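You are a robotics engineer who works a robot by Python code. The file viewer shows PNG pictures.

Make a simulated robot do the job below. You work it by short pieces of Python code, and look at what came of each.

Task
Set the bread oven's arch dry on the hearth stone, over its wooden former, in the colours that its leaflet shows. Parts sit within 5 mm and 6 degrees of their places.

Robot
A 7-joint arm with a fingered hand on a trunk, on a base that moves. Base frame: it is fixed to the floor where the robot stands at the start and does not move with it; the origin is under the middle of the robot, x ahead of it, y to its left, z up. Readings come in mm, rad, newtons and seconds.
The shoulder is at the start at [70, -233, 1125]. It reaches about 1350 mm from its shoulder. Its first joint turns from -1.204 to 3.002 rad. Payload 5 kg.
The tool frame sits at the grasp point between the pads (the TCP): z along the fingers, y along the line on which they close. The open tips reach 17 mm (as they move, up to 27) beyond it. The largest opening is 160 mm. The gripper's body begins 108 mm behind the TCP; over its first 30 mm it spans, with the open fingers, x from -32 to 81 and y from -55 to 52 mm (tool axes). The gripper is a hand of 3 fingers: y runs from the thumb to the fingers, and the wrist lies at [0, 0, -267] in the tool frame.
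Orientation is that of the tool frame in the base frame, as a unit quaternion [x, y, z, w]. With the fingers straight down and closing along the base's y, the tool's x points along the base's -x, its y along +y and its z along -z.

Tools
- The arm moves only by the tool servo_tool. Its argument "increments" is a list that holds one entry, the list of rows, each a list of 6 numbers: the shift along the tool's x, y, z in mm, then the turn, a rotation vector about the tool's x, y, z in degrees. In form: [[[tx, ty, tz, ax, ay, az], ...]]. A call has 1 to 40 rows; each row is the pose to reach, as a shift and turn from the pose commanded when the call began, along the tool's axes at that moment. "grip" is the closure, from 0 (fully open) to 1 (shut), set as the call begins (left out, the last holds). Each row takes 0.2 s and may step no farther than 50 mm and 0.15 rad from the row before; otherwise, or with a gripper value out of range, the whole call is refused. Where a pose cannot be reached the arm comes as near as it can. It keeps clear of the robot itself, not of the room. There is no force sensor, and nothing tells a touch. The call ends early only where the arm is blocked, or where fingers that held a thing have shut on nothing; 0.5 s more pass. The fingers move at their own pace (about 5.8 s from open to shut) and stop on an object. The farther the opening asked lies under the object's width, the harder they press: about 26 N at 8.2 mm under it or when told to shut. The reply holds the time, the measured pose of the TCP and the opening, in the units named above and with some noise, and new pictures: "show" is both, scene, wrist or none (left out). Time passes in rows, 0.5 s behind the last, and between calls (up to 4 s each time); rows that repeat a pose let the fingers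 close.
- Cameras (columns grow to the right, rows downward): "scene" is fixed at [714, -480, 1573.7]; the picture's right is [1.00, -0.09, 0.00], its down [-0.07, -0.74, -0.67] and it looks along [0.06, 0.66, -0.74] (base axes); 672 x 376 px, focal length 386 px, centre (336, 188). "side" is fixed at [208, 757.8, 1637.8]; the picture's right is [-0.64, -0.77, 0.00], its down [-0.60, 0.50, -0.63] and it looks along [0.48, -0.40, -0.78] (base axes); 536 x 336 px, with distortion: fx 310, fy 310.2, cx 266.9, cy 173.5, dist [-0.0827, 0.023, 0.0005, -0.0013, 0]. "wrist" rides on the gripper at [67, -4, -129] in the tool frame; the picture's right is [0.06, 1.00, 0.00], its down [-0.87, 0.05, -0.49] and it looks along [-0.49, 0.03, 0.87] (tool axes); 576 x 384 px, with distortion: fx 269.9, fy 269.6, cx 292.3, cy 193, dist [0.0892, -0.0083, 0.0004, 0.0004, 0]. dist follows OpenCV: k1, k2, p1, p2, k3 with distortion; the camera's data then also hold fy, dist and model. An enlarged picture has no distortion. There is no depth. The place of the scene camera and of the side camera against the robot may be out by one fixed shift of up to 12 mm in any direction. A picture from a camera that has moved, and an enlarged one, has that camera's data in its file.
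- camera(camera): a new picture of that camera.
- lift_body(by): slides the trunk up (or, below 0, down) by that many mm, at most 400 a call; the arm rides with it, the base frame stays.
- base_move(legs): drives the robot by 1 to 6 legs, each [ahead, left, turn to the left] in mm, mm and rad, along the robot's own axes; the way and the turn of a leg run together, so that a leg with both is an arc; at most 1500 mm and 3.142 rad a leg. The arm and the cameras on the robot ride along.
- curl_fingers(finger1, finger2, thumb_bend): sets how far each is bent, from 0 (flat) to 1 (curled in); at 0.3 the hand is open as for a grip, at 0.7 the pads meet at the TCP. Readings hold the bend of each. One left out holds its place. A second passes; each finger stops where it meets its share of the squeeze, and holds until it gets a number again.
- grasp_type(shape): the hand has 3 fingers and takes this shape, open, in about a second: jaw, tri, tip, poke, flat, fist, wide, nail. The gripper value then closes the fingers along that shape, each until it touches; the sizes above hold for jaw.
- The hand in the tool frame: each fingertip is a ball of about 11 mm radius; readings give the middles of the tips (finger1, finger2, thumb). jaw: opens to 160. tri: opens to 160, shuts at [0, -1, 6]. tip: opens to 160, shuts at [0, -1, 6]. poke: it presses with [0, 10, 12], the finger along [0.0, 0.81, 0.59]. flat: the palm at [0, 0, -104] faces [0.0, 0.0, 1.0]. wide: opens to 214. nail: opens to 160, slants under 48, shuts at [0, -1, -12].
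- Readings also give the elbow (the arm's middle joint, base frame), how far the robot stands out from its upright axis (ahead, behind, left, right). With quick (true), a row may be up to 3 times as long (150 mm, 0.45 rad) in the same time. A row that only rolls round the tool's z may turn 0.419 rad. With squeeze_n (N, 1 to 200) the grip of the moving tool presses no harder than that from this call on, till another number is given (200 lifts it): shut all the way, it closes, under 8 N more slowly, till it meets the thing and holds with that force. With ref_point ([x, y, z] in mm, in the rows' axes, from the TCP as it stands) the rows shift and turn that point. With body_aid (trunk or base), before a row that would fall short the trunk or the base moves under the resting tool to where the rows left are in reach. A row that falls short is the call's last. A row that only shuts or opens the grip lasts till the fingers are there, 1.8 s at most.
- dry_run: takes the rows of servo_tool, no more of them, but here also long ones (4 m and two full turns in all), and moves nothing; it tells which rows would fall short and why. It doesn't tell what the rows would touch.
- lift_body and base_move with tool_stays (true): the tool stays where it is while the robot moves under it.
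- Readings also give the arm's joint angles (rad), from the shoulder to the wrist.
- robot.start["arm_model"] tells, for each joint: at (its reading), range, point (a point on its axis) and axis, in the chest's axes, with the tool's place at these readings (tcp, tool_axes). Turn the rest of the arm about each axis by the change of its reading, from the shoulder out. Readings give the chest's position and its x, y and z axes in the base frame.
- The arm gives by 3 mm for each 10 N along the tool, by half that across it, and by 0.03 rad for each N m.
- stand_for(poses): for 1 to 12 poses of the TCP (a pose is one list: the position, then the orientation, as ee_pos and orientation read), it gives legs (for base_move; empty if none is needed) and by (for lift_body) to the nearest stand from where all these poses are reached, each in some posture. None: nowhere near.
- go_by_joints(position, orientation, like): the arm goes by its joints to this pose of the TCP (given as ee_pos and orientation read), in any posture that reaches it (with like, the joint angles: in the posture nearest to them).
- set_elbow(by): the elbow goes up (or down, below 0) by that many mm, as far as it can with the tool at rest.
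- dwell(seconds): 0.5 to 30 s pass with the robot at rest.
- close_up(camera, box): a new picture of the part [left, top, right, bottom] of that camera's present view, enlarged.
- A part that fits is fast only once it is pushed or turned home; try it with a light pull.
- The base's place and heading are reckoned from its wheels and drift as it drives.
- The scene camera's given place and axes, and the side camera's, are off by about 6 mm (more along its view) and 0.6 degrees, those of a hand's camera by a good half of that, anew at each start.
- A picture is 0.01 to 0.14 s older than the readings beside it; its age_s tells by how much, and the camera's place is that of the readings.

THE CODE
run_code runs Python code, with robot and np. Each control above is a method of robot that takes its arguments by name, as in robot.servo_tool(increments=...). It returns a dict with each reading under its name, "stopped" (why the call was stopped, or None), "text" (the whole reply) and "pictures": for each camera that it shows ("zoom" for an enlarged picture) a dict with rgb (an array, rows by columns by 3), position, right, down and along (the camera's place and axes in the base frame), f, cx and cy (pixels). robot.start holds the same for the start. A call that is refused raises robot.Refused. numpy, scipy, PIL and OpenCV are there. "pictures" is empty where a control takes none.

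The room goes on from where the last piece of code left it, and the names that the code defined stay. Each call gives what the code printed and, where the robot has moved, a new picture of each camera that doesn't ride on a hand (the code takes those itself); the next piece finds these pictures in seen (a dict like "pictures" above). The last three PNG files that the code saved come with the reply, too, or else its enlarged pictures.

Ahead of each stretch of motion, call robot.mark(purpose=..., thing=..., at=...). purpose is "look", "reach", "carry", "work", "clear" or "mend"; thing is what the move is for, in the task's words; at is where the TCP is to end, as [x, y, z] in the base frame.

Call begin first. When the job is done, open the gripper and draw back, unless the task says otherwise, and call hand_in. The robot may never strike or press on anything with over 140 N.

Request:
begin()

```text
The code runs in /workdir/runs/start0.
t: 0.0
ee_pos: [305.1, 372.1, 1121.8]
orientation: [0.0, 1.0, 0.0, -0.001]
gripper_width: 160.0
shape: jaw
bend: [0.3, 0.3, 0.3]
fingertips: [[14.9, 90.1, 6.9], [-14.8, 90.2, 6.5], [0.2, -92.2, 4.2]]
joint angles: [2.328, -0.279, -1.309, 1.787, -1.391, 0.702, 2.232]
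elbow: [447.9, -42.9, 1496.6]
trunk travel left (down, up): [-515.0, 425.0]
robot x, y, heading: [-0.2, -1.9, 0.001]
stands out: [554.0, 280.0, 474.0, 319.0]
chest position: [3.7, 0.7, 1125.3]
chest axes: [[1.0, 0.0, -0.003], [0.0, 1.0, -0.0002], [0.003, 0.0002, 1.0]]
at 0 s; pictures: scene, side
```

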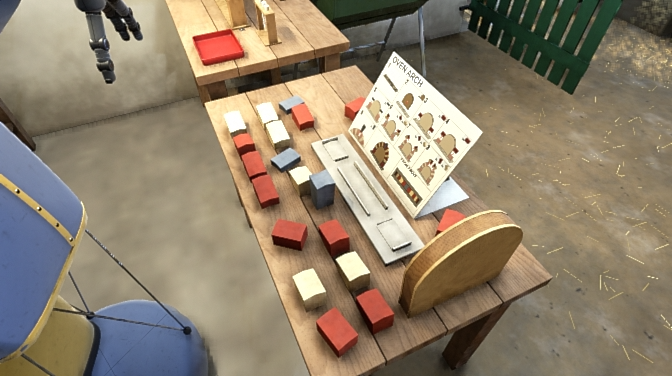

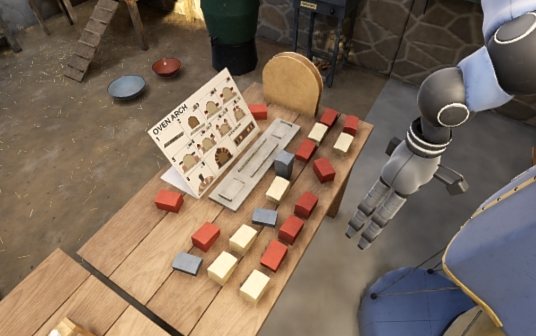

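```python
from PIL import Image
print(robot.start.keys())
print(robot.start['arm_model'])
def save(p,name,scale=1):
    im=Image.fromarray(p['rgb'].astype(np.uint8))
    if scale!=1: im=im.resize((int(im.width*scale),int(im.height*scale)),Image.LANCZOS)
    im.save(name)
r=robot.close_up(camera='scene',box=[340,45,490,225]); z=r['pictures']['zoom']; print({k:v for k,v in z.items() if k!='rgb'}, z['rgb'].shape); save(z,'a.png')
r=robot.close_up(camera='side',box=[140,60,270,205]); z=r['pictures']['zoom']; print({k:v for k,v in z.items() if k!='rgb'}, z['rgb'].shape); save(z,'b.png')
r=robot.camera(camera='wrist'); z=r['pictures']['wrist']; print({k:v for k,v in z.items() if k!='rgb'}); save(z,'c.png')
print(r['text'])
```

```text
dict_keys(['stopped', 'text', 't', 'ee_pos', 'orientation', 'gripper_width', 'shape', 'bend', 'fingertips', 'joint angles', 'elbow', 'trunk travel left (down, up)', 'robot x, y, heading', 'stands out', 'chest position', 'chest axes', 'pictures', 'arm_model'])
{'at': [2.32844, -0.27995, -1.30847, 1.78792, -1.39103, 0.70092, 2.23263], 'range': [[-1.15192, 2.96706], [-0.40143, 2.56563], [-2.56563, 2.56563], [0.03491, 2.51327], [-1.46608, 1.46608], [-2.00713, 2.00713], [-3.00197, 3.00197]], 'point': [[66.6, -145.5, 0.7], [66.6, -233.4, 0.7], [183.9, -186.9, 112.3], [443.6, -43.3, 373.0], [248.4, 333.6, 338.6], [296.7, 371.0, 266.8], [297.0, 371.0, 211.8]], 'axis': [[0.0, -1.0, -0.0002], [0.6894, 0.0001, -0.7243], [0.6962, 0.2761, 0.6627], [-0.6139, -0.2494, 0.7489], [0.5996, 0.4696, 0.648], [-0.6148, 0.7887, -0.0027], [0.0049, 0.0004, -1.0]], 'slides': [False, False, False, False, False, False, False], 'tcp': [298.0, 371.1, 0.1], 'tool_axes': [[-1.0, -0.0003, -0.0049], [-0.0003, 1.0, 0.0004], [0.0049, 0.0004, -1.0]]}
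{'position': array([ 714. , -480. , 1573.7]), 'right': array([ 0.9959, -0.0905,  0.    ]), 'down': array([-0.0674, -0.742 , -0.667 ]), 'along': array([ 0.0603,  0.6643, -0.745 ]), 'f': 806.7, 'cx': 171.0, 'cy': 298.7, 'age_s': 0.033} (376, 672, 3)
{'position': array([ 208. ,  757.8, 1637.8]), 'right': array([-0.6379, -0.7701,  0.    ]), 'down': array([-0.5993,  0.4965, -0.628 ]), 'along': array([ 0.4836, -0.4006, -0.7782]), 'f': 695.1, 'cx': 409.9, 'cy': 260.2, 'age_s': 0.048} (332, 536, 3)
{'position': array([ 236.9,  367.7, 1251.6]), 'right': array([-6.25e-02,  9.98e-01,  9.00e-04]), 'down': array([0.8706, 0.054 , 0.4891]), 'along': array([ 0.4882,  0.0313, -0.8722]), 'f': 269.9, 'cx': 292.3, 'cy': 193.0, 'fy': 269.6, 'dist': array([ 0.0892, -0.0083,  0.0004,  0.0004,  0.    ]), 'model': 'radial', 'age_s': 0.054}
taken
at 0 s; pictures: a.png, b.png, c.png
```

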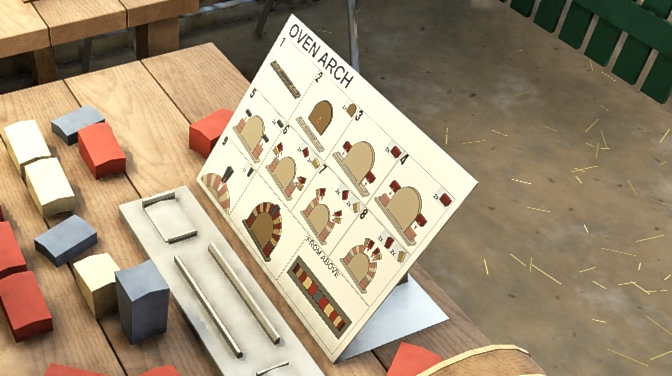

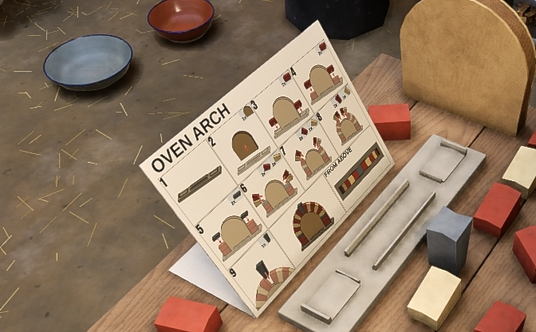

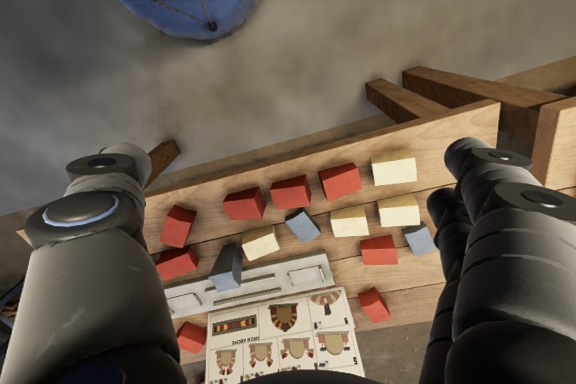

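```python
import cv2
def zoom(cam,box):
    return robot.close_up(camera=cam,box=list(box))['pictures']['zoom']
def proj(p,X):
    X=np.asarray(X,float)-p['position']
    x=X@p['right'];y=X@p['down'];z=X@p['along']
    x=x/z;y=y/z
    if 'dist' in p and p['dist'] is not None:
        k1,k2,p1,p2,k3=p['dist'];r2=x*x+y*y;d=1+k1*r2+k2*r2*r2+k3*r2**3
        x,y=x*d+2*p1*x*y+p2*(r2+2*x*x),y*d+p1*(r2+2*y*y)+2*p2*x*y
    return np.stack([p['cx']+p['f']*x,p['cy']+p.get('fy',p['f'])*y],-1)
def ray(p,uv):
    uv=np.asarray(uv,float)
    x=(uv[...,0]-p['cx'])/p['f'];y=(uv[...,1]-p['cy'])/p.get('fy',p['f'])
    if 'dist' in p and p['dist'] is not None:
        q=cv2.undistortPoints(np.stack([x,y],-1).reshape(-1,1,2),np.eye(3),np.array(p['dist'])).reshape(uv.shape);x=q[...,0];y=q[...,1]
    d=x[...,None]*p['right']+y[...,None]*p['down']+p['along']
    return d/np.linalg.norm(d,axis=-1,keepdims=True)
def onz(p,uv,z):
    d=ray(p,uv);t=(z-p['position'][2])/d[...,2]
    return p['position']+d*t[...,None]
def tri(obs):
    A=np.zeros((3,3));b=np.zeros(3)
    for p,uv in obs:
        d=ray(p,uv);M=np.eye(3)-np.outer(d,d);A+=M;b+=M@p['position']
    X=np.linalg.solve(A,b)
    res=[np.linalg.norm(np.cross(X-p['position'],ray(p,uv))) for p,uv in obs]
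    return X,res
np.set_printoptions(precision=1,suppress=True,linewidth=160)
P=robot.start['pictures'];print(P.keys())
def mosaic(cam,box,s=6):
    # virtual big undistorted picture
    p0=robot.camera(camera=cam)['pictures'][cam]
    H,W=p0['rgb'].shape[:2]
    tw,th=W/s,H/s
    tiles=[]
    xs=np.arange(box[0],box[2]-tw*0.2,tw*0.8);ys=np.arange(box[1],box[3]-th*0.2,th*0.8)
    for y in ys:
        for x in xs:
            x=min(x,W-tw);y=min(y,H-th)
            tiles.append(zoom(cam,[int(x),int(y),int(x+tw),int(y+th)]))
    f=p0['f']*s
    v={k:p0[k] for k in('position','right','down','along')}
    v['f']=f;v['cx']=(p0['cx']-box[0])*s;v['cy']=(p0['cy']-box[1])*s
    w,h=int((box[2]-box[0])*s),int((box[3]-box[1])*s)
    acc=np.zeros((h,w,3));wt=np.zeros((h,w))
    R0=np.array([v['right'],v['down'],v['along']]);K0=np.array([[f,0,v['cx']],[0,f,v['cy']],[0,0,1]])
    for t in tiles:
        R=np.array([t['right'],t['down'],t['along']]);K=np.array([[t['f'],0,t['cx']],[0,t['f'],t['cy']],[0,0,1]])
        Hm=K0@np.linalg.inv(K)
        th_,tw_=t['rgb'].shape[:2]
        m=np.minimum.outer(np.minimum(np.arange(th_),np.arange(th_)[::-1]),np.minimum(np.arange(tw_),np.arange(tw_)[::-1])).clip(0,30).astype(np.float32)
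        a=cv2.warpPerspective(t['rgb'].astype(np.float32),Hm,(w,h),flags=cv2.INTER_CUBIC);mm=cv2.warpPerspective(m,Hm,(w,h))
        acc+=a*mm[...,None];wt+=mm
    v['rgb']=(acc/np.maximum(wt,1e-6)[...,None]).clip(0,255).astype(np.uint8)
    return v
MS=mosaic('scene',[190,40,560,376]);MD=mosaic('side',[120,40,390,320])
save(MS,'ms.png');save(MD,'md.png');print(MS['rgb'].shape,MD['rgb'].shape)
```

```text
dict_keys(['scene', 'wrist', 'side'])
(2016, 2220, 3) (1680, 1620, 3)
at 0 s; pictures: md.png
```

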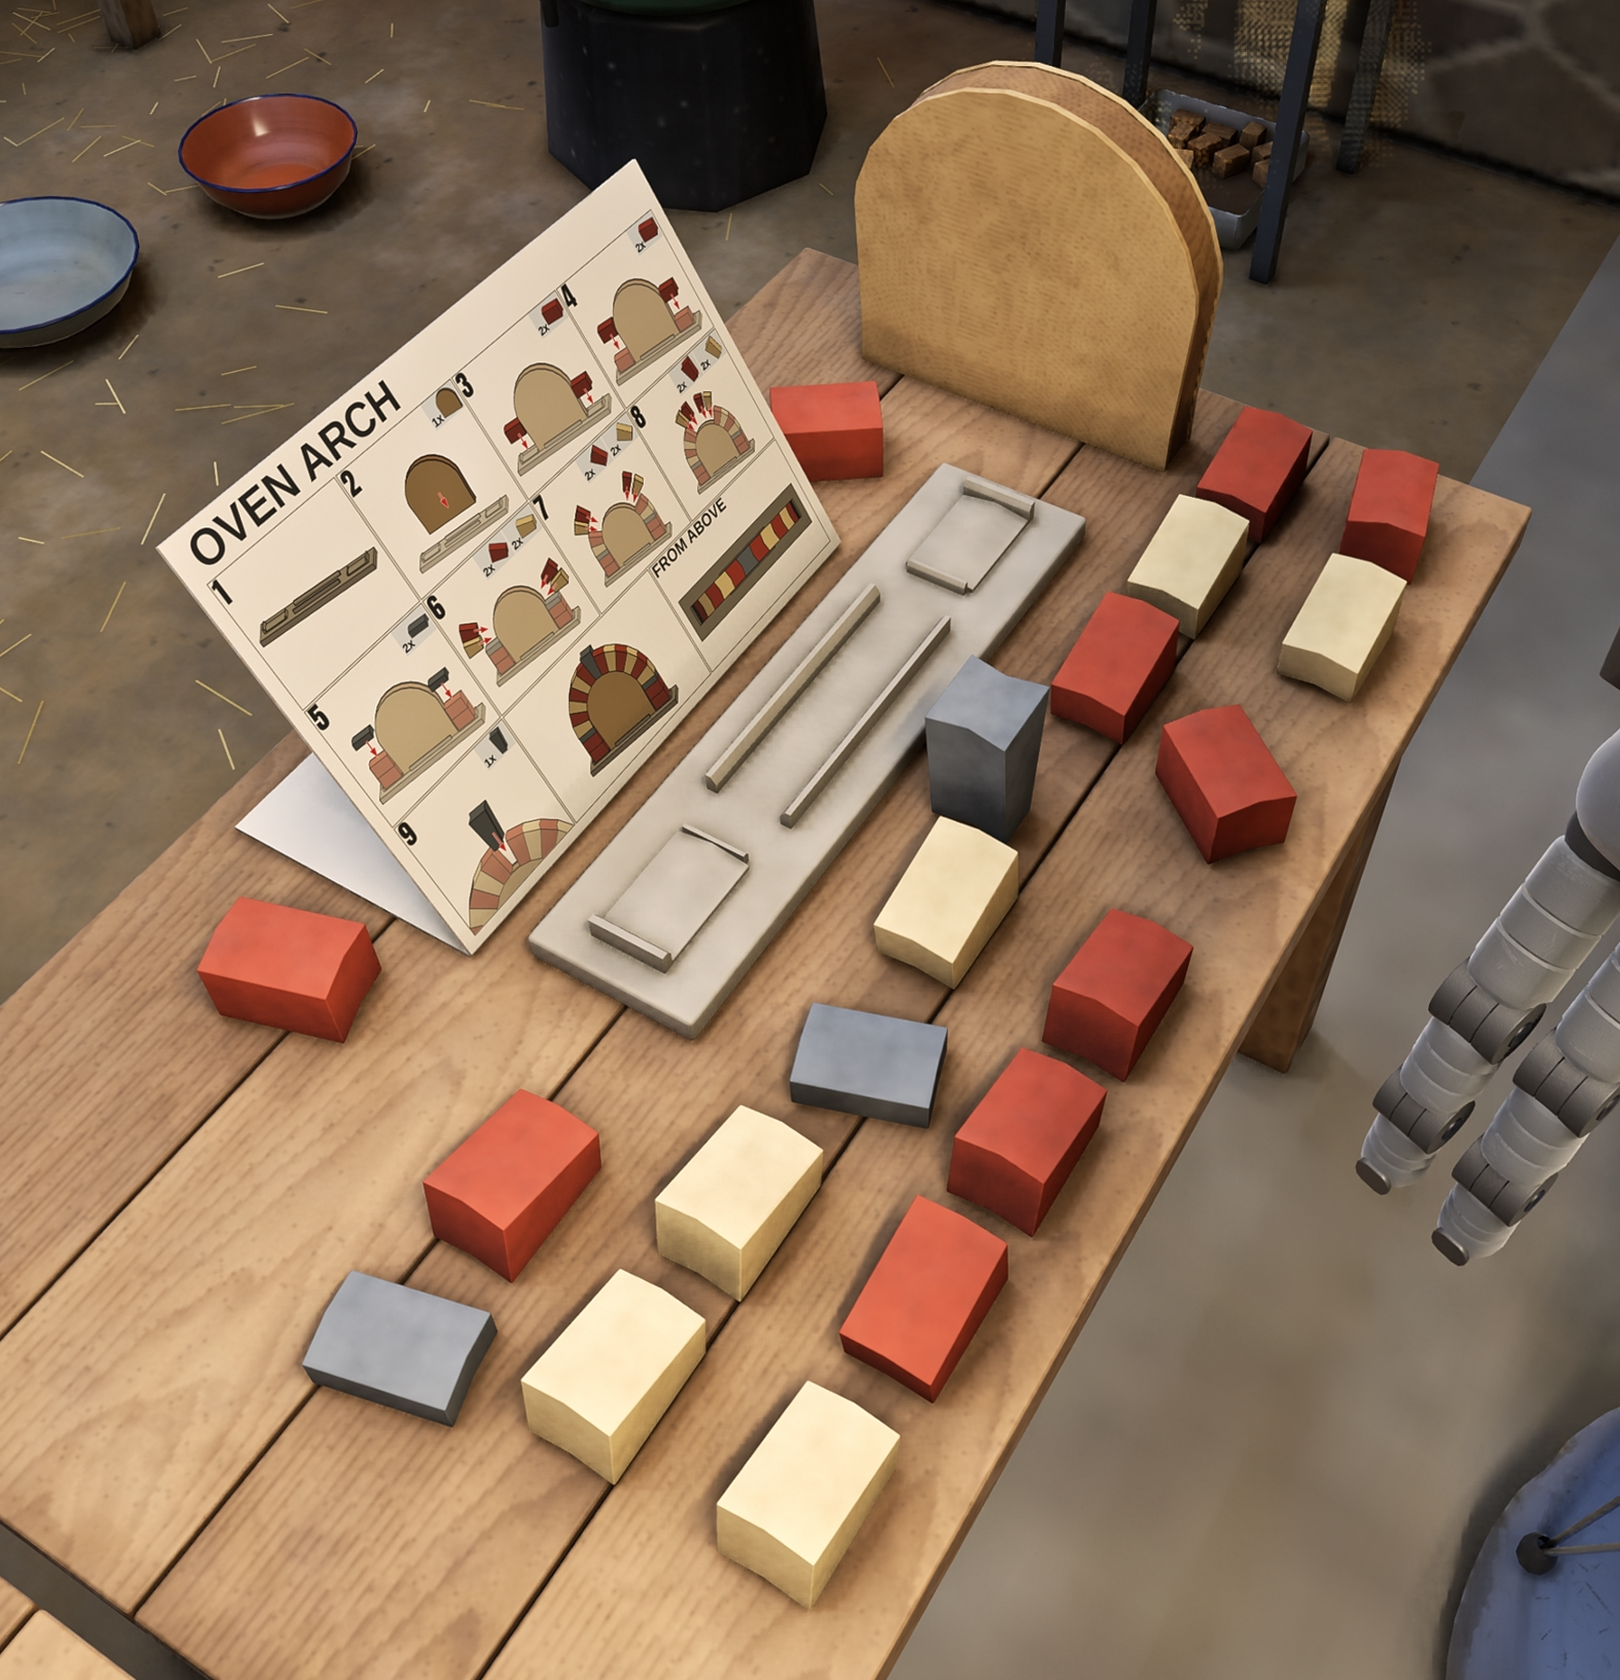

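View /workdir/runs/start0/ms.png

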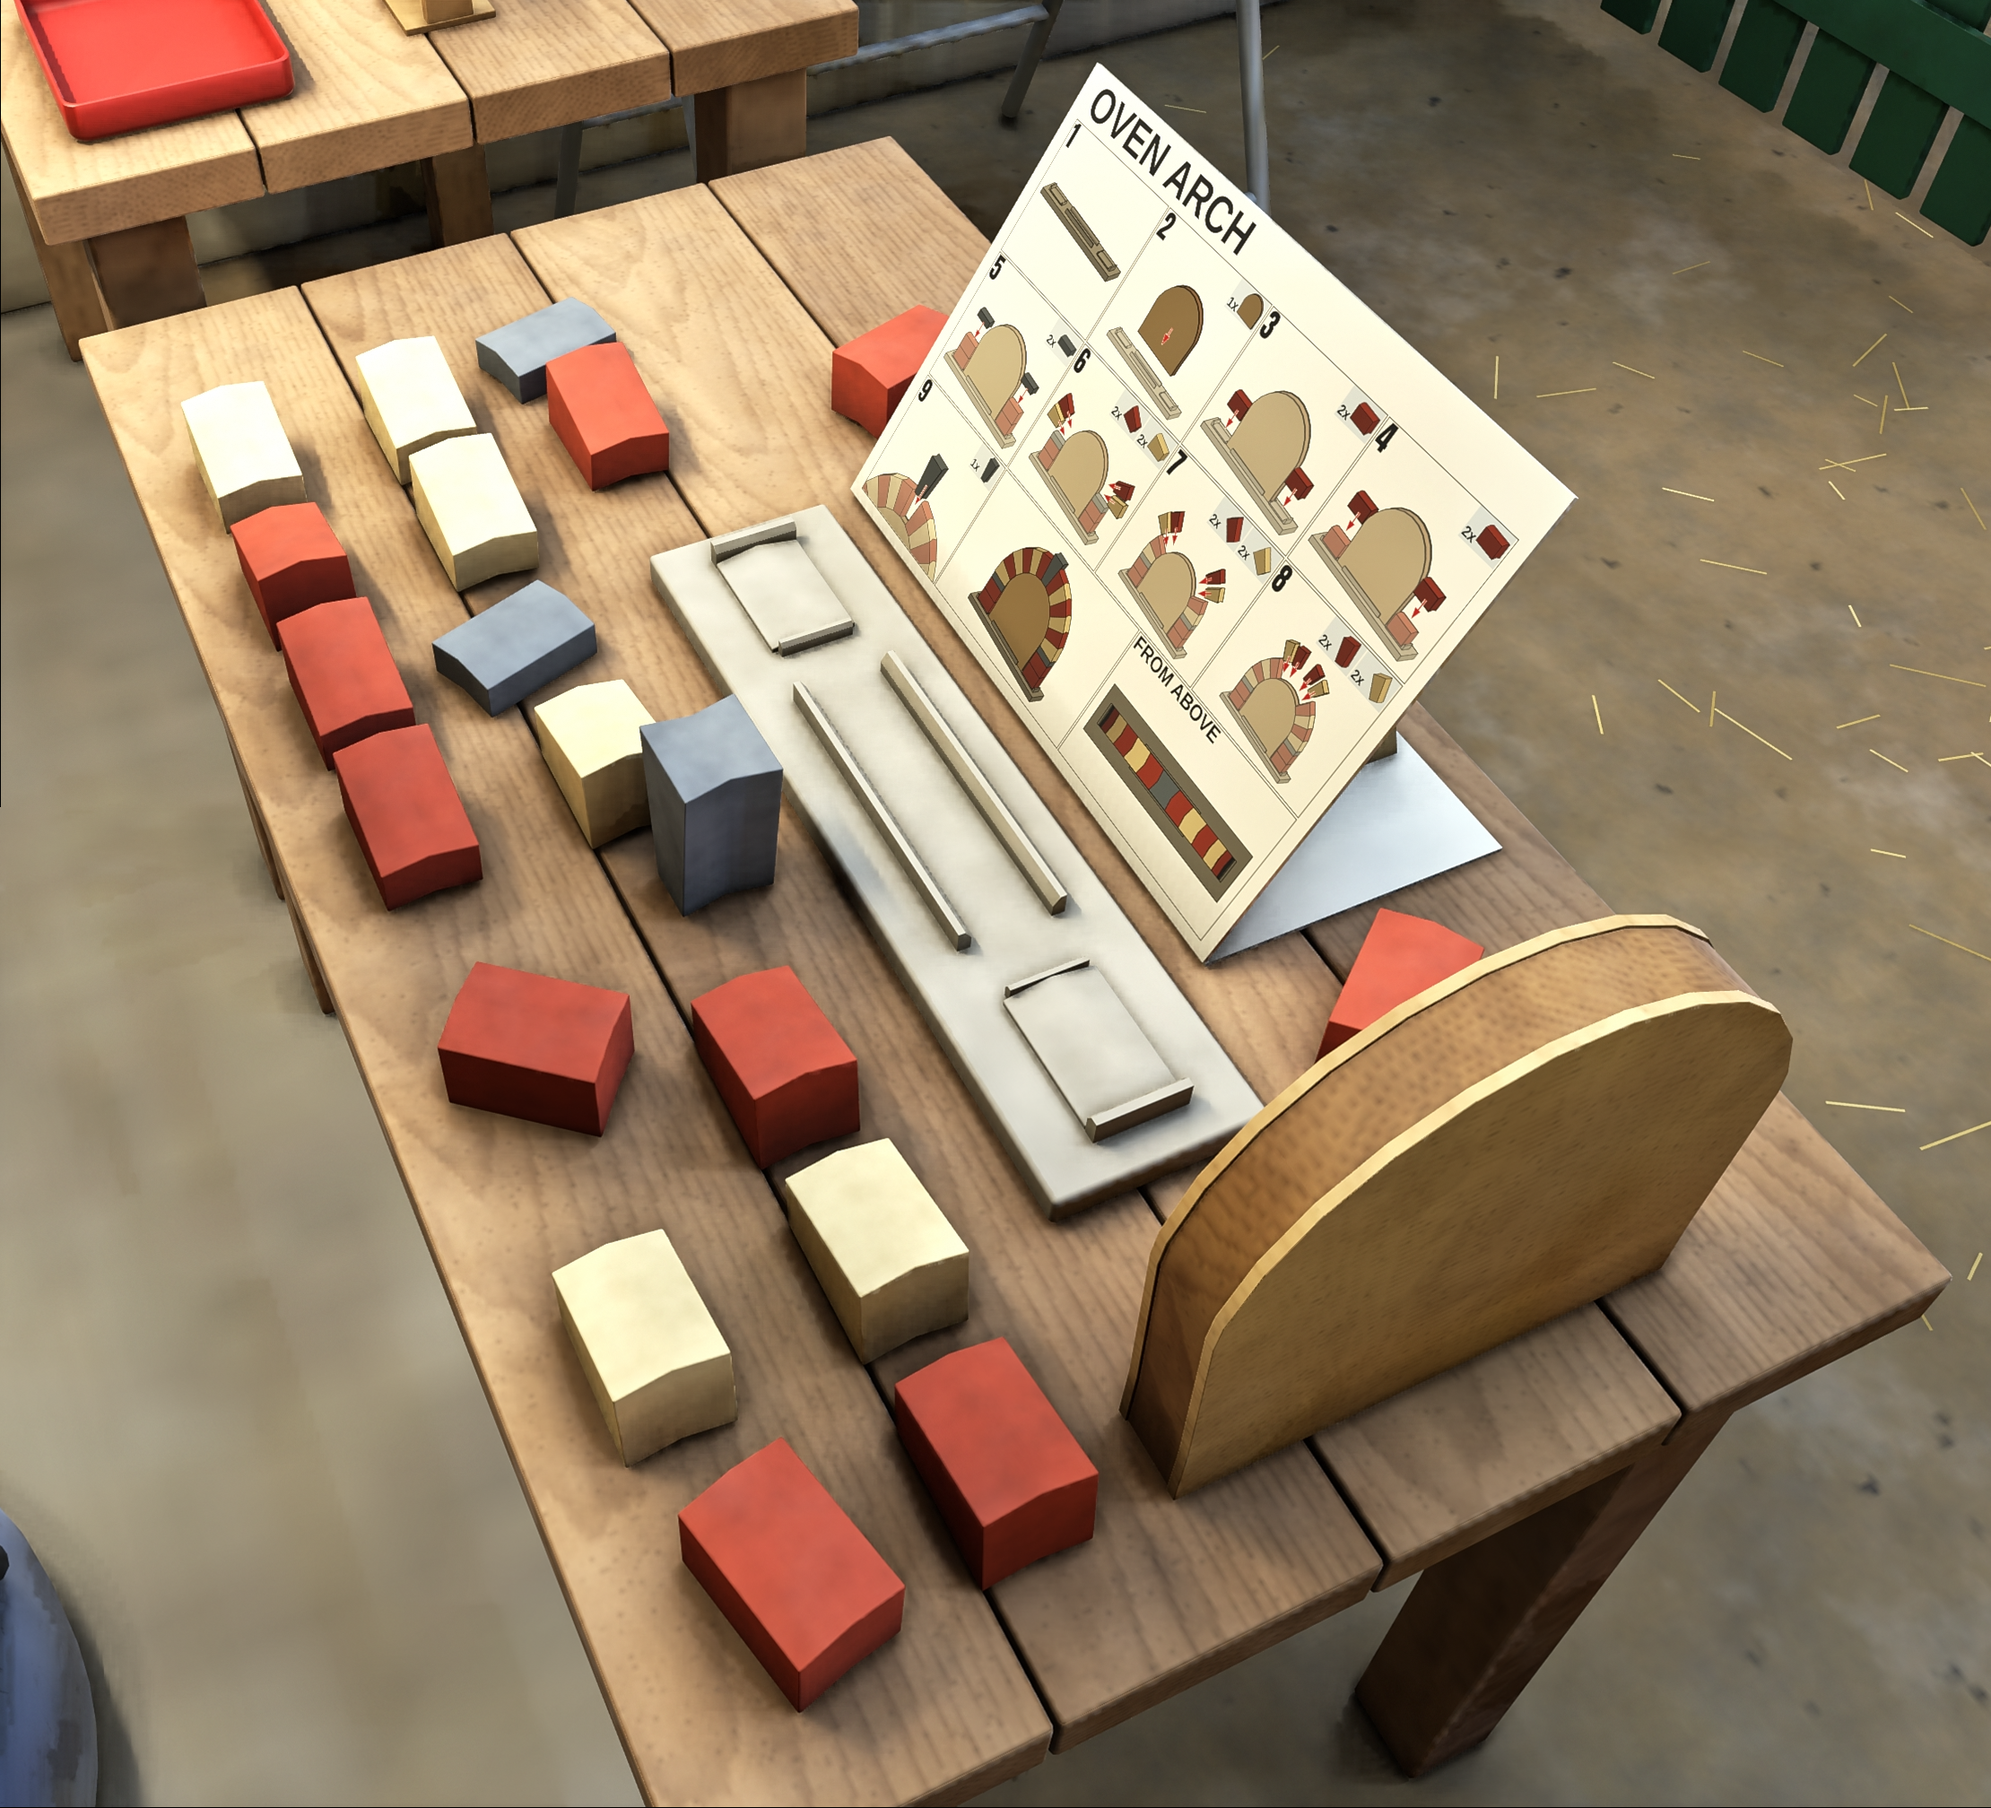

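```python
k=2220/2016
cs=np.array([[1112,65],[1596,503],[1220,974],[863,496]])*k
cd=np.array([[157,546],[635,158],[840,545],[474,951]])
def rect(img,c,W=1800,H=1300):
    Hm=cv2.getPerspectiveTransform(np.float32(c),np.float32([[0,0],[W,0],[W,H],[0,H]]))
    return cv2.warpPerspective(img,Hm,(W,H),flags=cv2.INTER_CUBIC)
Image.fromarray(rect(MS['rgb'],cs)).save('a.png')
Image.fromarray(rect(MD['rgb'],cd)).save('b.png')
for a,b in zip(cs,cd): print(tri([(MS,a),(MD,b)]))
MW=mosaic('wrist',[140,130,460,384]);save(MW,'mw.png')
```

```text
(array([990. , 595.6, 972.6]), [np.float64(0.37386994525338507), np.float64(0.3738699452534672)])
(array([1128. ,  200.6,  973.4]), [np.float64(1.1666889116188368), np.float64(1.1666889116182795)])
(array([988.1, 152.7, 711.3]), [np.float64(2.3796721212873404), np.float64(2.3796721212872987)])
(array([849.3, 544.1, 714.2]), [np.float64(0.5518436454697175), np.float64(0.5518436454697415)])
at 0 s; pictures: a.png, b.png, mw.png
```

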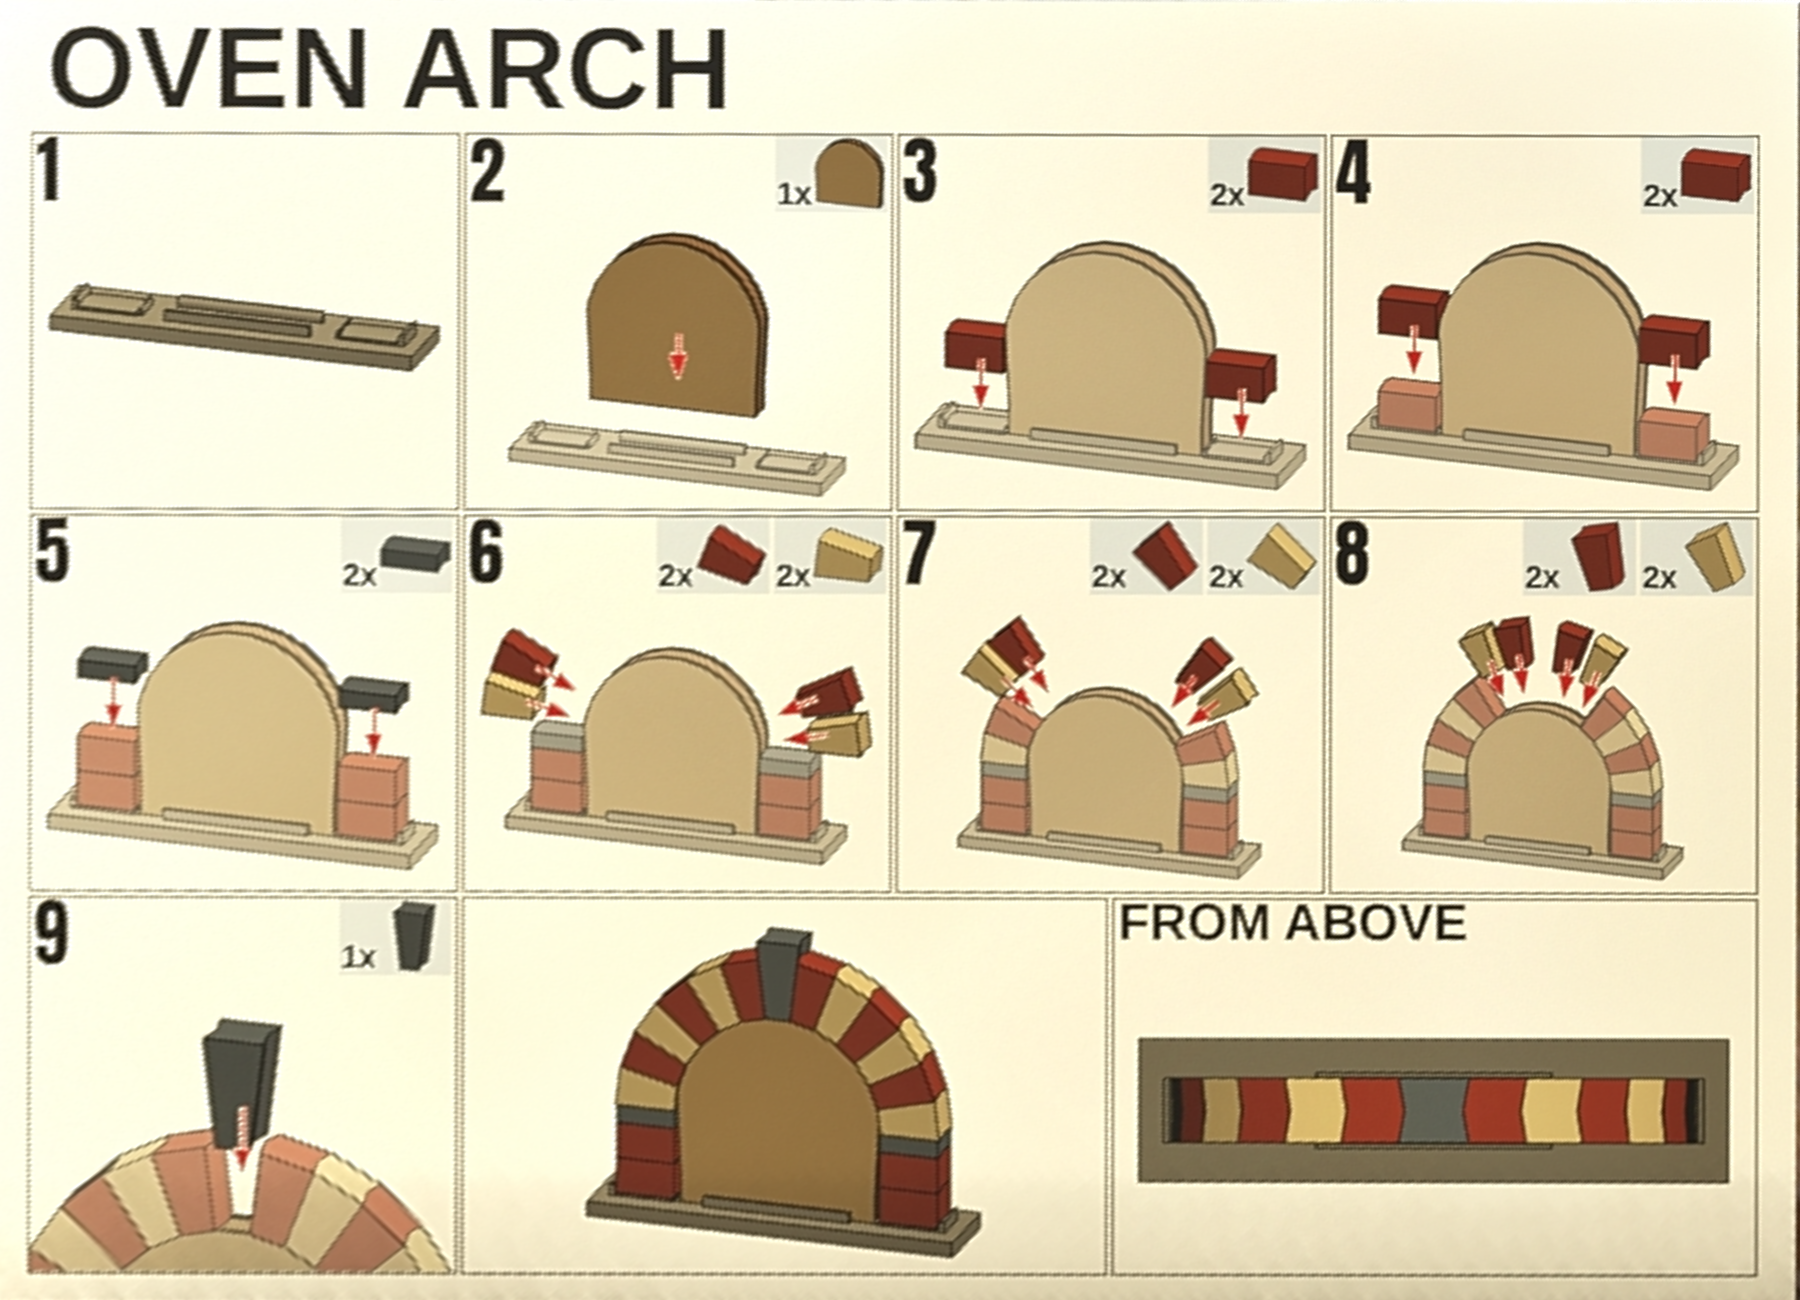

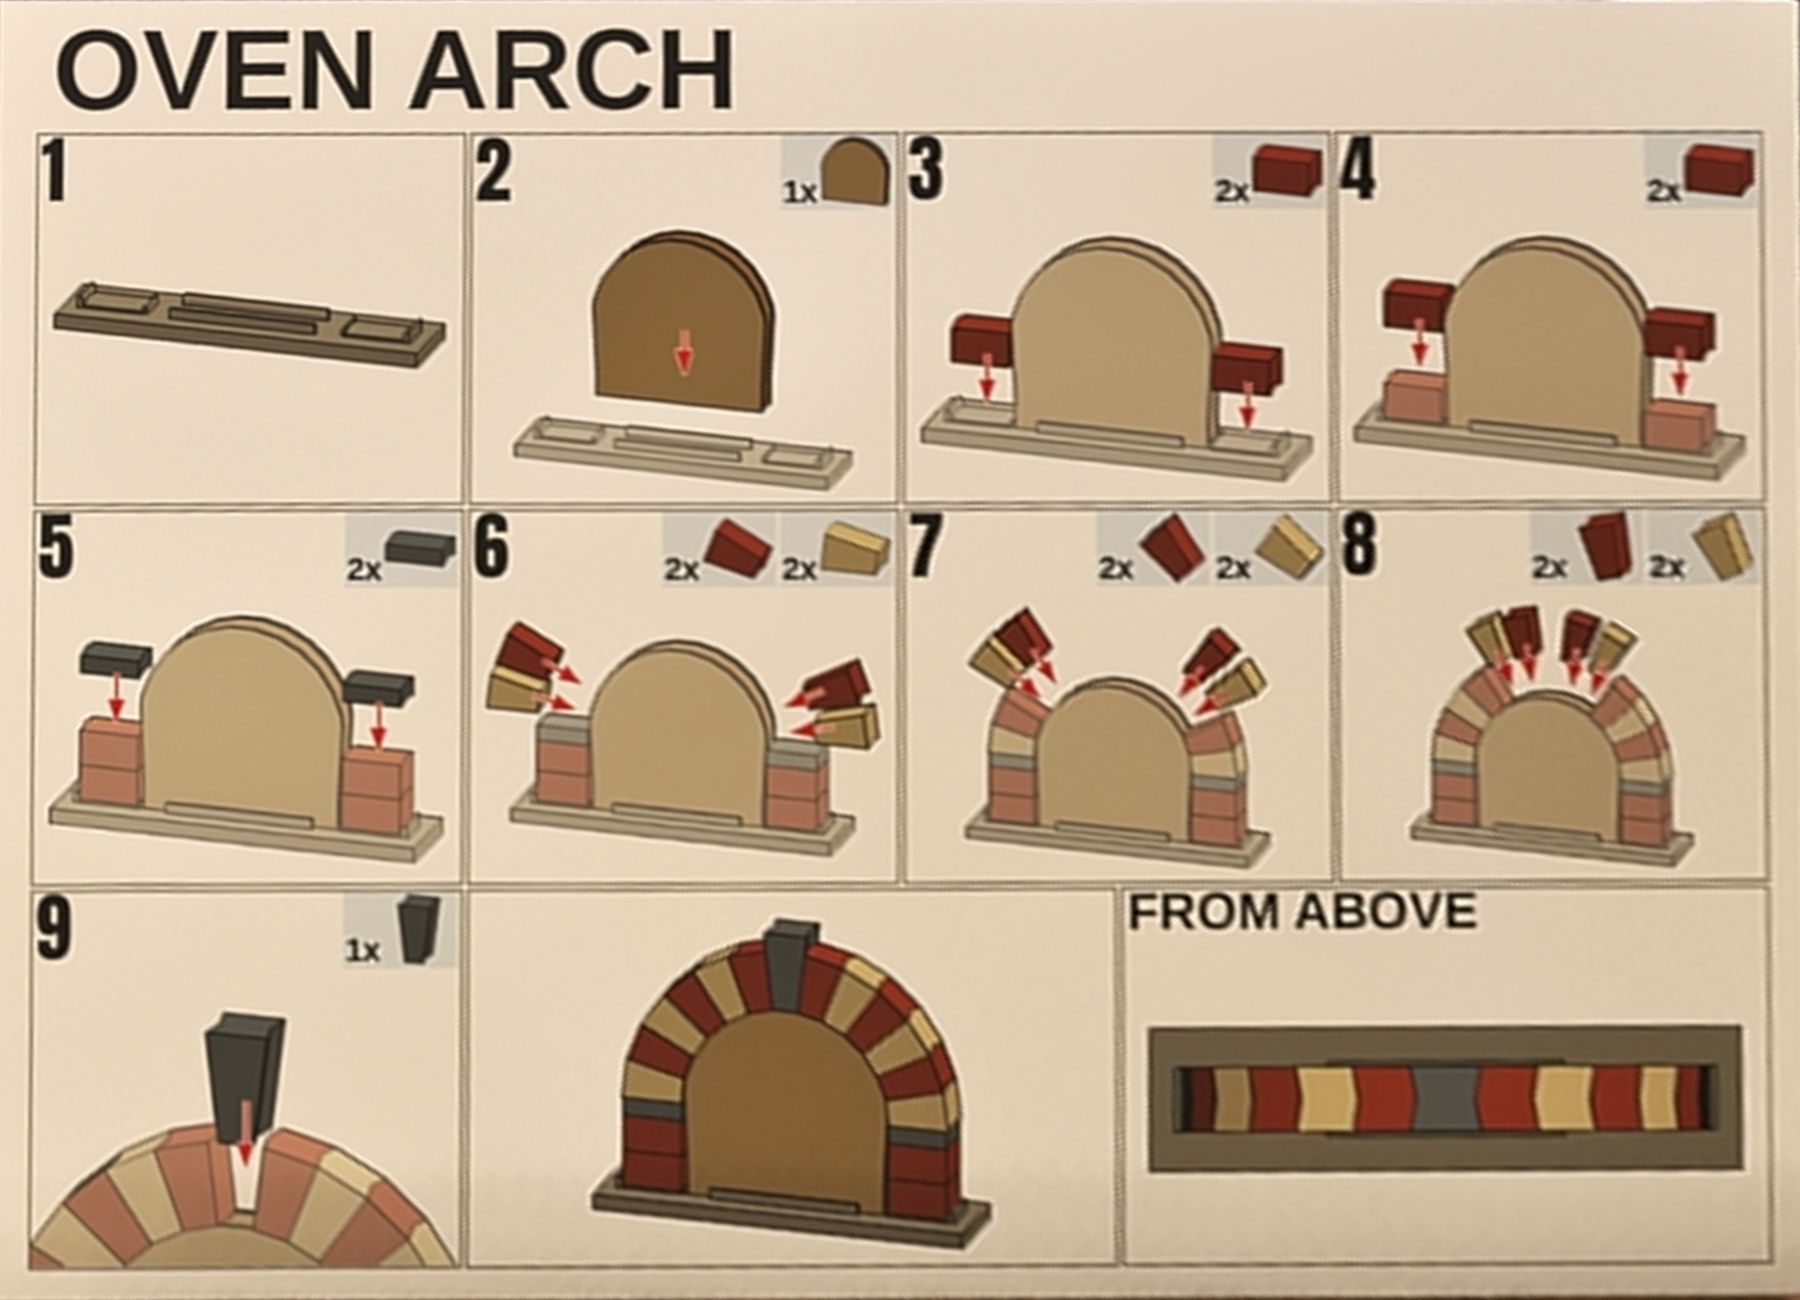

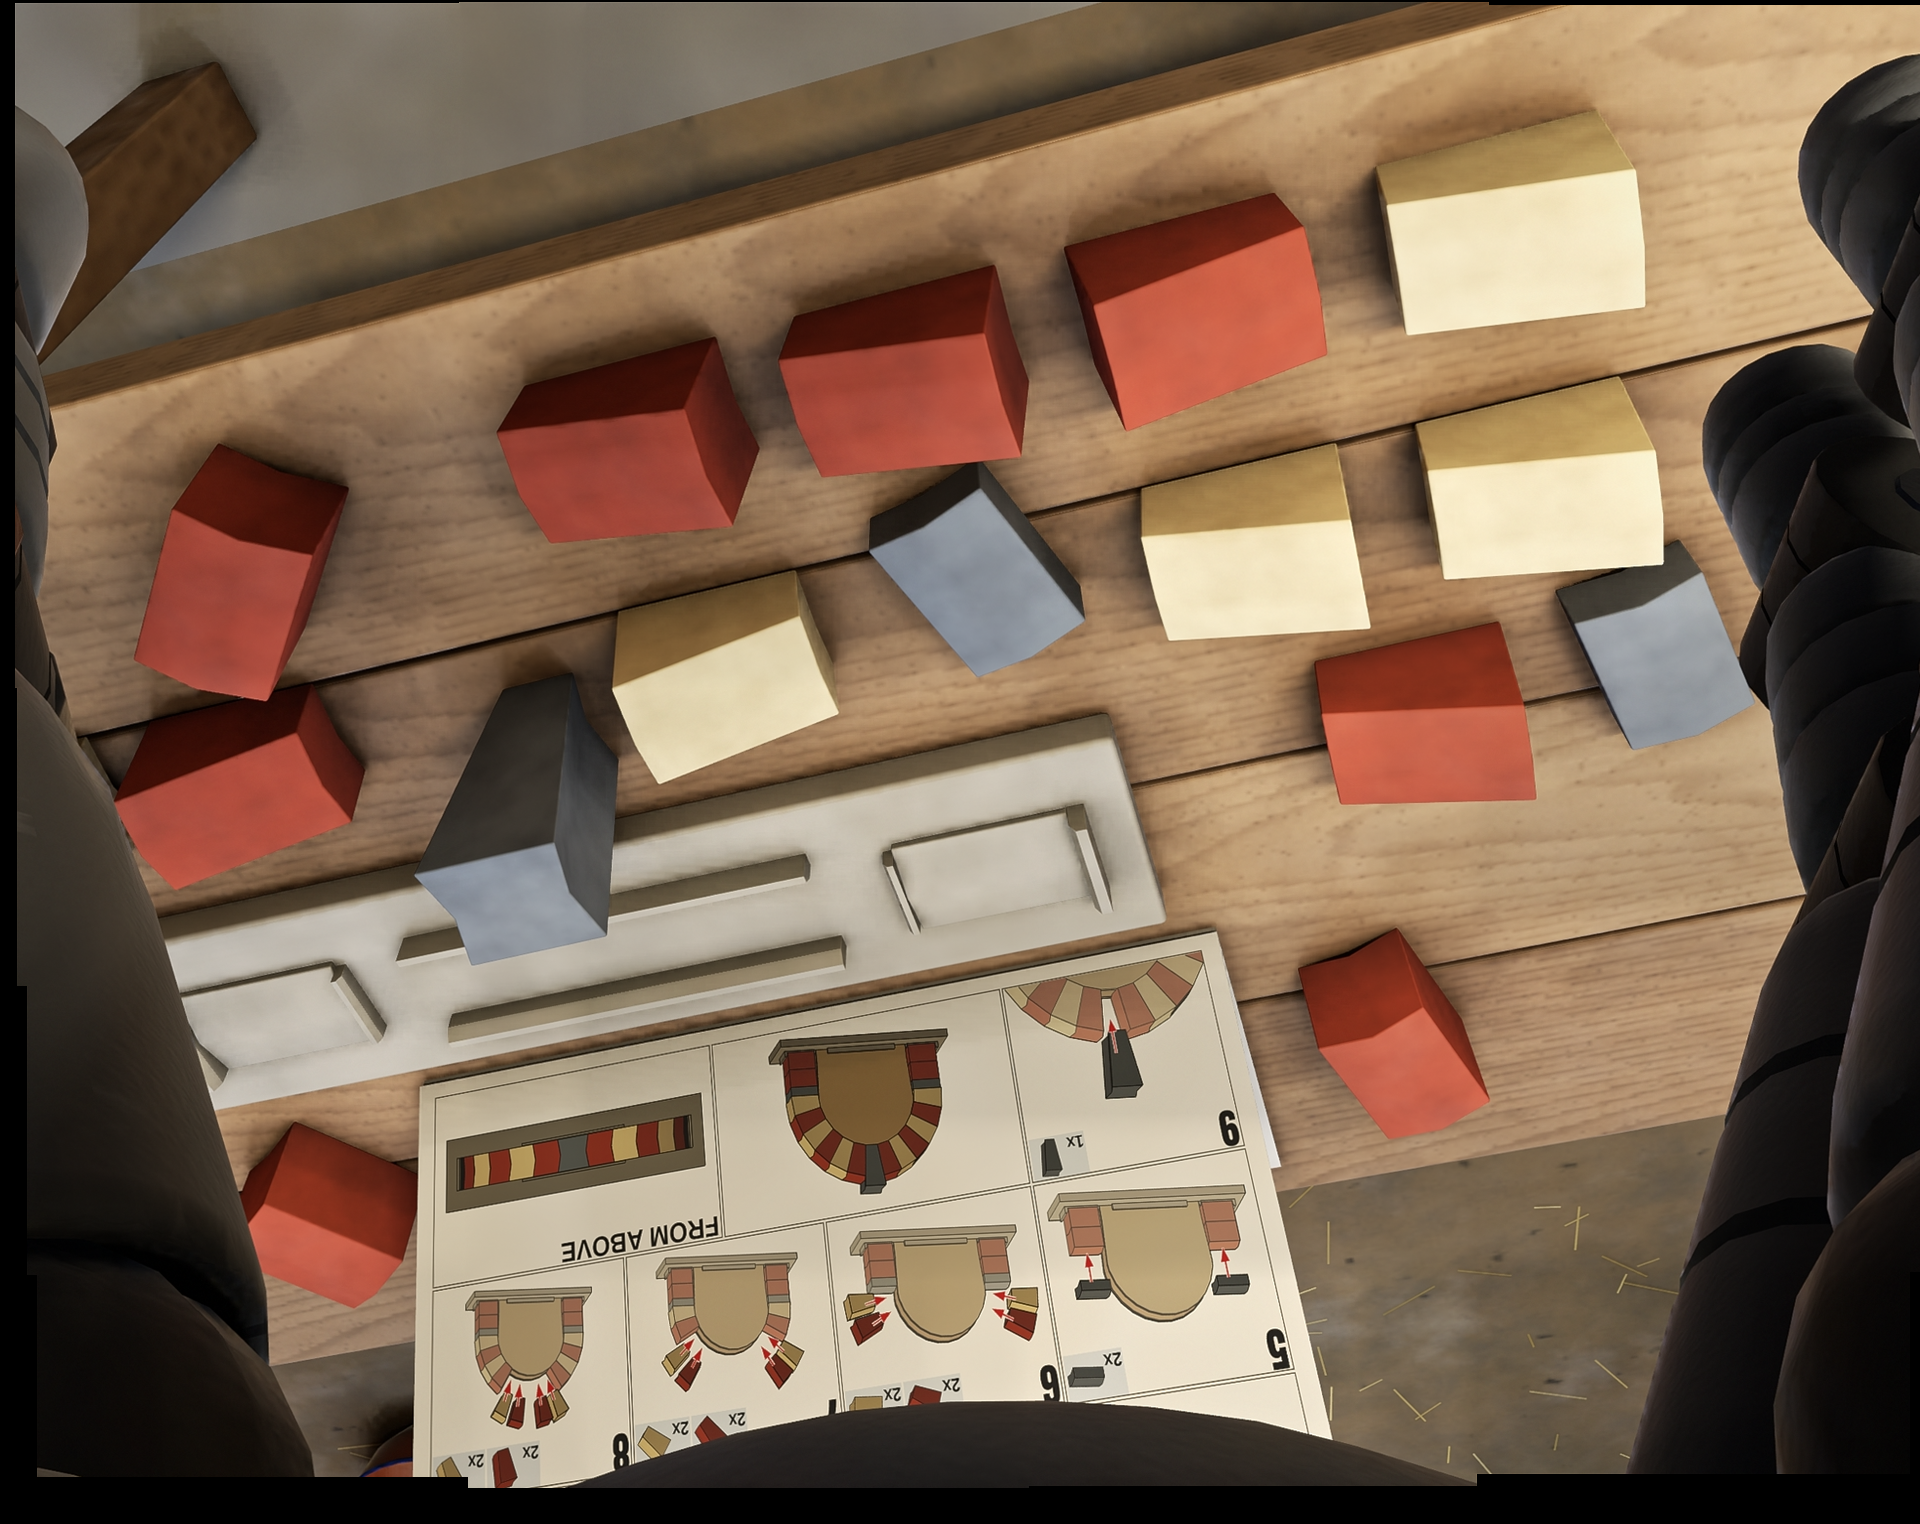

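```python
D_={'C1':[(808,1381),(900,1435),(813,1566),(717,1505),(809,1610),(718,1553)],
'R1':[(918,1195),(1007,1243),(932,1372),(839,1325),(932,1402),(843,1352)],
'R2':[(1024,1048),(1106,1089),(1034,1183),(949,1137),(1031,1235),(948,1190)],
'R3':[(1114,909),(1193,944),(1133,1027),(1051,987),(1123,1080),(1043,1040)],
'J1':[(1162,724),(1240,705),(1297,795),(1218,818),(1209,864),(1285,842),(1156,772)],
'C2':[(1334,554),(1405,579),(1357,671),(1283,645),(1350,701),(1279,672)],
'R4':[(1367,450),(1439,462),(1421,535),(1347,520),(1408,583)],
'C3':[(621,1269),(705,1317),(611,1437),(521,1382),(614,1484),(527,1428)],
'C4':[(743,1106),(823,1149),(740,1251),(656,1203),(740,1301),(658,1252)],
'I1':[(813,1004),(947,1026),(934,1100),(790,1073),(929,1127),(792,1102)],
'C5':[(940,817),(1017,854),(953,960),(874,922),(952,988),(877,950)],
'K':[(973,655),(1050,687),(1005,751),(925,717)],
'J2':[(1110,592),(1179,617),(1126,699),(1052,671),(1119,744),(1052,714)],
'C6':[(1181,494),(1248,519),(1197,602),(1128,576),(1192,638)],
'R6':[(1246,407),(1312,430),(1266,509),(1198,486),(1260,541)],
'I2':[(352,1272),(491,1313),(448,1405),(303,1358),(454,1425),(310,1380),(497,1332)],
'R5':[(521,1090),(599,1133),(504,1231),(423,1182),(512,1281),(433,1235)],
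'J3':[(239,897),(364,924),(325,999),(198,970),(342,1042),(219,1014),(381,968)],
'J4':[(770,388),(877,381),(883,427),None,(883,475)]}
S_={'C1':[(183,405),(267,386),(306,483),(220,504)],
'R1':[(234,530),(318,509),(351,563),(264,586)],
'R2':[(281,631),(371,605),(418,716),(325,744)],
'R3':[(337,761),(432,733),(486,855),(387,887),(394,922),(488,888)],
'J1':[(483,974),(637,1006),(603,1097),(443,1060),(609,1150),(455,1114),(642,1062)],
'C2':[(559,1288),(670,1244),(739,1370),(621,1419),(635,1485),(746,1436)],
'R4':[(687,1537),(791,1456),(916,1605),(809,1692),(810,1733),(913,1648),(692,1592)],
'C3':[(360,359),(440,341),(482,433),(399,455)],
'C4':[(414,461),(498,438),(544,539),(457,563),(463,598),(545,572)],
'I1':[(438,652),(545,587),(602,632),(494,698),(499,725),(605,657),(443,680)],
'C5':[(541,711),(632,688),None,(590,787),(600,858)],
'K':[(648,736),(742,703),(793,778),(693,813),(693,927),(783,893)],
'J2':[(699,1014),(798,978),(868,1072),(765,1114),(773,1184),(871,1143)],
'C6':[(795,1195),(900,1152),(981,1265),(871,1313),(876,1380),(979,1335)],
'R6':[(906,1402),(1015,1354),(1112,1491),(996,1546),(998,1610),(1106,1556)],
'I2':[(482,343),(579,302),(623,334),(527,379),(530,407)],
'R5':[(553,364),(633,346),(677,439),(596,460),(602,496),(677,476)],
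'J3':[(843,357),(929,308),None,(900,392),(843,415)],
'J4':[(1398,919),(1502,958),None,(1342,1034)]}
S_={n:[None if q is None else (q[0]*k,q[1]*k) for q in v] for n,v in S_.items()}
W_={'C1':[(1385,203),(1635,169),(1645,306),(1407,334),(1377,168),(1600,109)],
'R1':[(1093,305),(1303,226),(1327,353),(1127,430),(1065,247),(1275,193)],
'R2':[(779,358),(984,333),(1021,456),(822,477),(795,316),(995,265),(1029,380)],
'R3':[(497,433),(685,409),(733,525),(550,543),(525,386),(716,338),(759,448)],
'J1':[(173,510),(312,554),(267,701),(134,659),(219,444),(348,488)],
'C3':[(1428,469),(1654,449),(1663,563),(1445,579),(1416,424),(1620,376)],
'C4':[(1142,537),(1348,519),(1370,628),(1169,640),(1142,488),(1336,444)],
'I1':[(869,550),(980,489),(1084,620),(978,677),(871,519),(979,461)],
'C5':[(612,688),(804,619),(838,714),(659,783),(618,611),(797,571)],
'K':[(415,875),(554,844),(607,934),(472,965),(504,689),(573,674)],
'J2':[(115,800),(300,738),(351,820),(176,889),(313,686),(364,770)],
'I2':[(1572,621),(1702,572),(1753,704),(1633,749),(1556,591)],
'R5':[(1322,713),(1523,705),(1536,799),(1341,804),(1315,661),(1501,622)],
'J3':[(1318,1047),(1423,1006),(1490,1100),(1390,1139),(1299,968),(1397,928)]}
TOP={}
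for n in D_:
    z0=712+(95 if n=='K' else 22 if n[0]=='I' else 42)
    pts=[]
    for q in D_[n][:4]:
        if q is None: continue
        X=onz(MD,q,z0);obs=[(MD,q)]
        for M,T in((MS,S_),(MW,W_)):
            if n not in T: continue
            c=[(np.linalg.norm(onz(M,w,z0)-X),w) for w in T[n][:4] if w is not None]
            c.sort()
            if c[0][0]<30: obs.append((M,c[0][1]))
        if len(obs)>1:
            Y,res=tri(obs);pts.append(Y)
    TOP[n]=np.array(pts)
    print(n,' '.join(str(p) for p in pts),np.round([np.linalg.norm(pts[i]-pts[i-1]) for i in range(len(pts))],1))
```

```text
C1 [502.3 561.1 736.1] [451.7 543.  737.9] [426.2 616.3 757.9] [476.5 634.1 756.1] [80.  53.7 80.2 53.4]
R1 [537.6 461.  755.7] [488.2 443.5 756.8] [462.8 513.5 742. ] [512.2 532.4 738.9] [77.6 52.4 75.9 53. ]
R2 [576.5 351.1 736.7] [526.8 334.  737. ] [502.5 408.  754.6] [551.8 425.1 754.5] [80.  52.6 79.8 52.2]
R3 [614.2 245.9 735.9] [564.7 228.6 737.1] [538.8 302.9 755.4] [588.2 319.9 754.5] [80.6 52.5 80.8 52.2]
J1 [690.4 130.9 749.5] [672.   80.4 748.4] [597.5 108.1 749.6] [615.7 157.8 749. ] [79.4 53.8 79.5 53. ]
C2 [725.8 -68.4 759.5] [677.1 -85.8 760.8] [651.  -13.  742.2] [700.    5.3 740.1] [80.5 51.8 79.6 52.3]
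R4 [ 786.4 -171.8  755.5] [ 743.  -200.6  756.3] [ 701.7 -134.7  753.7] [ 744.9 -105.6  754.8] [78.1 52.1 77.9 52.1]
C3 [610.3 599.4 736.3] [559.6 581.2 737.5] [533.9 654.3 756.9] [584.6 672.8 754.8] [80.  53.9 80.  54.1]
C4 [647.6 494.2 735.7] [597.  476.6 737.1] [571.5 549.8 755.6] [621.7 567.8 755. ] [80.4 53.6 79.7 53.4]
I1 [679.9 419.9 725.8] [617.8 370.9 726.9] [585.  410.4 729. ] [648.  459.9 728.3] [51.1 79.2 51.3 80.1]
C5 [718.7 289.3 754.5] [671.  272.1 753.8] [644.4 345.5 739.3] [695.6 361.7 736.1] [78.2 50.7 79.5 53.9]
K [773.8 220.5 805.9] [723.7 202.3 806.3] [703.9 256.6 806.1] [753.1 275.3 805.8] [58.6 53.2 57.7 52.6]
J2 [795.6  78.5 753.6] [746.8  60.5 753.3] [723.3 125.7 749.6] [772.8 144.4 747.7] [69.9 52.  69.5 53. ]
C6 [833.6 -30.  761.6] [784.8 -47.6 761.3] [759.7  23.7 744.7] [809.   41.7 744.2] [77.8 51.9 77.4 52.5]
R6 [ 870.8 -135.2  760.5] [ 821.7 -152.9  760.5] [795.9 -81.1 743.7] [845.1 -62.9 742.3] [78.8 52.2 78.1 52.5]
I2 [702.6 706.4 727. ] [637.3 662.6 726.6] [608.1 705.4 728.2] [675.  748.7 727. ] [50.5 78.6 51.8 79.7]
R5 [733.1 582.  735.3] [681.8 564.  737. ] [656.9 637.1 756.4] [708.5 655.2 754.2] [79.4 54.4 79.6 54.8]
J3 [940.1 642.2 745.8] [875.8 596.  749.1] [844.4 638.6 748.5] [906.9 684.8 749.7] [54.2 79.3 52.9 77.7]
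J4 [1113.6  116.6  756.8] [1025.    80.2  756.3] [95.8 95.8]
at 0 s; pictures: none, as the robot has not moved
```

```python
def crop(M,box,s,name,grid=50):
    x0,y0,x1,y1=box
    im=cv2.resize(M['rgb'][y0:y1,x0:x1],None,fx=s,fy=s,interpolation=cv2.INTER_CUBIC).copy()
    if grid:
        for x in range((x0//grid+1)*grid,x1,grid):
            X=int((x-x0+0.5)*s);cv2.line(im,(X,0),(X,10),(0,0,255),1);cv2.putText(im,str(x),(X-15,24),0,0.45,(0,0,255),1)
        for y in range((y0//grid+1)*grid,y1,grid):
            Y=int((y-y0+0.5)*s);cv2.line(im,(0,Y),(10,Y),(0,0,255),1);cv2.putText(im,str(y),(12,Y+4),0,0.45,(0,0,255),1)
    if name: Image.fromarray(im).save(name)
    return im
crop(MS,(1030,950,1430,1380),3,'a.png')
crop(MD,(510,730,850,1050),3.5,'b.png')
crop(MW,(740,690,1200,1000),3,'c.png');
```

```text
at 0 s; pictures: a.png, b.png, c.png
```

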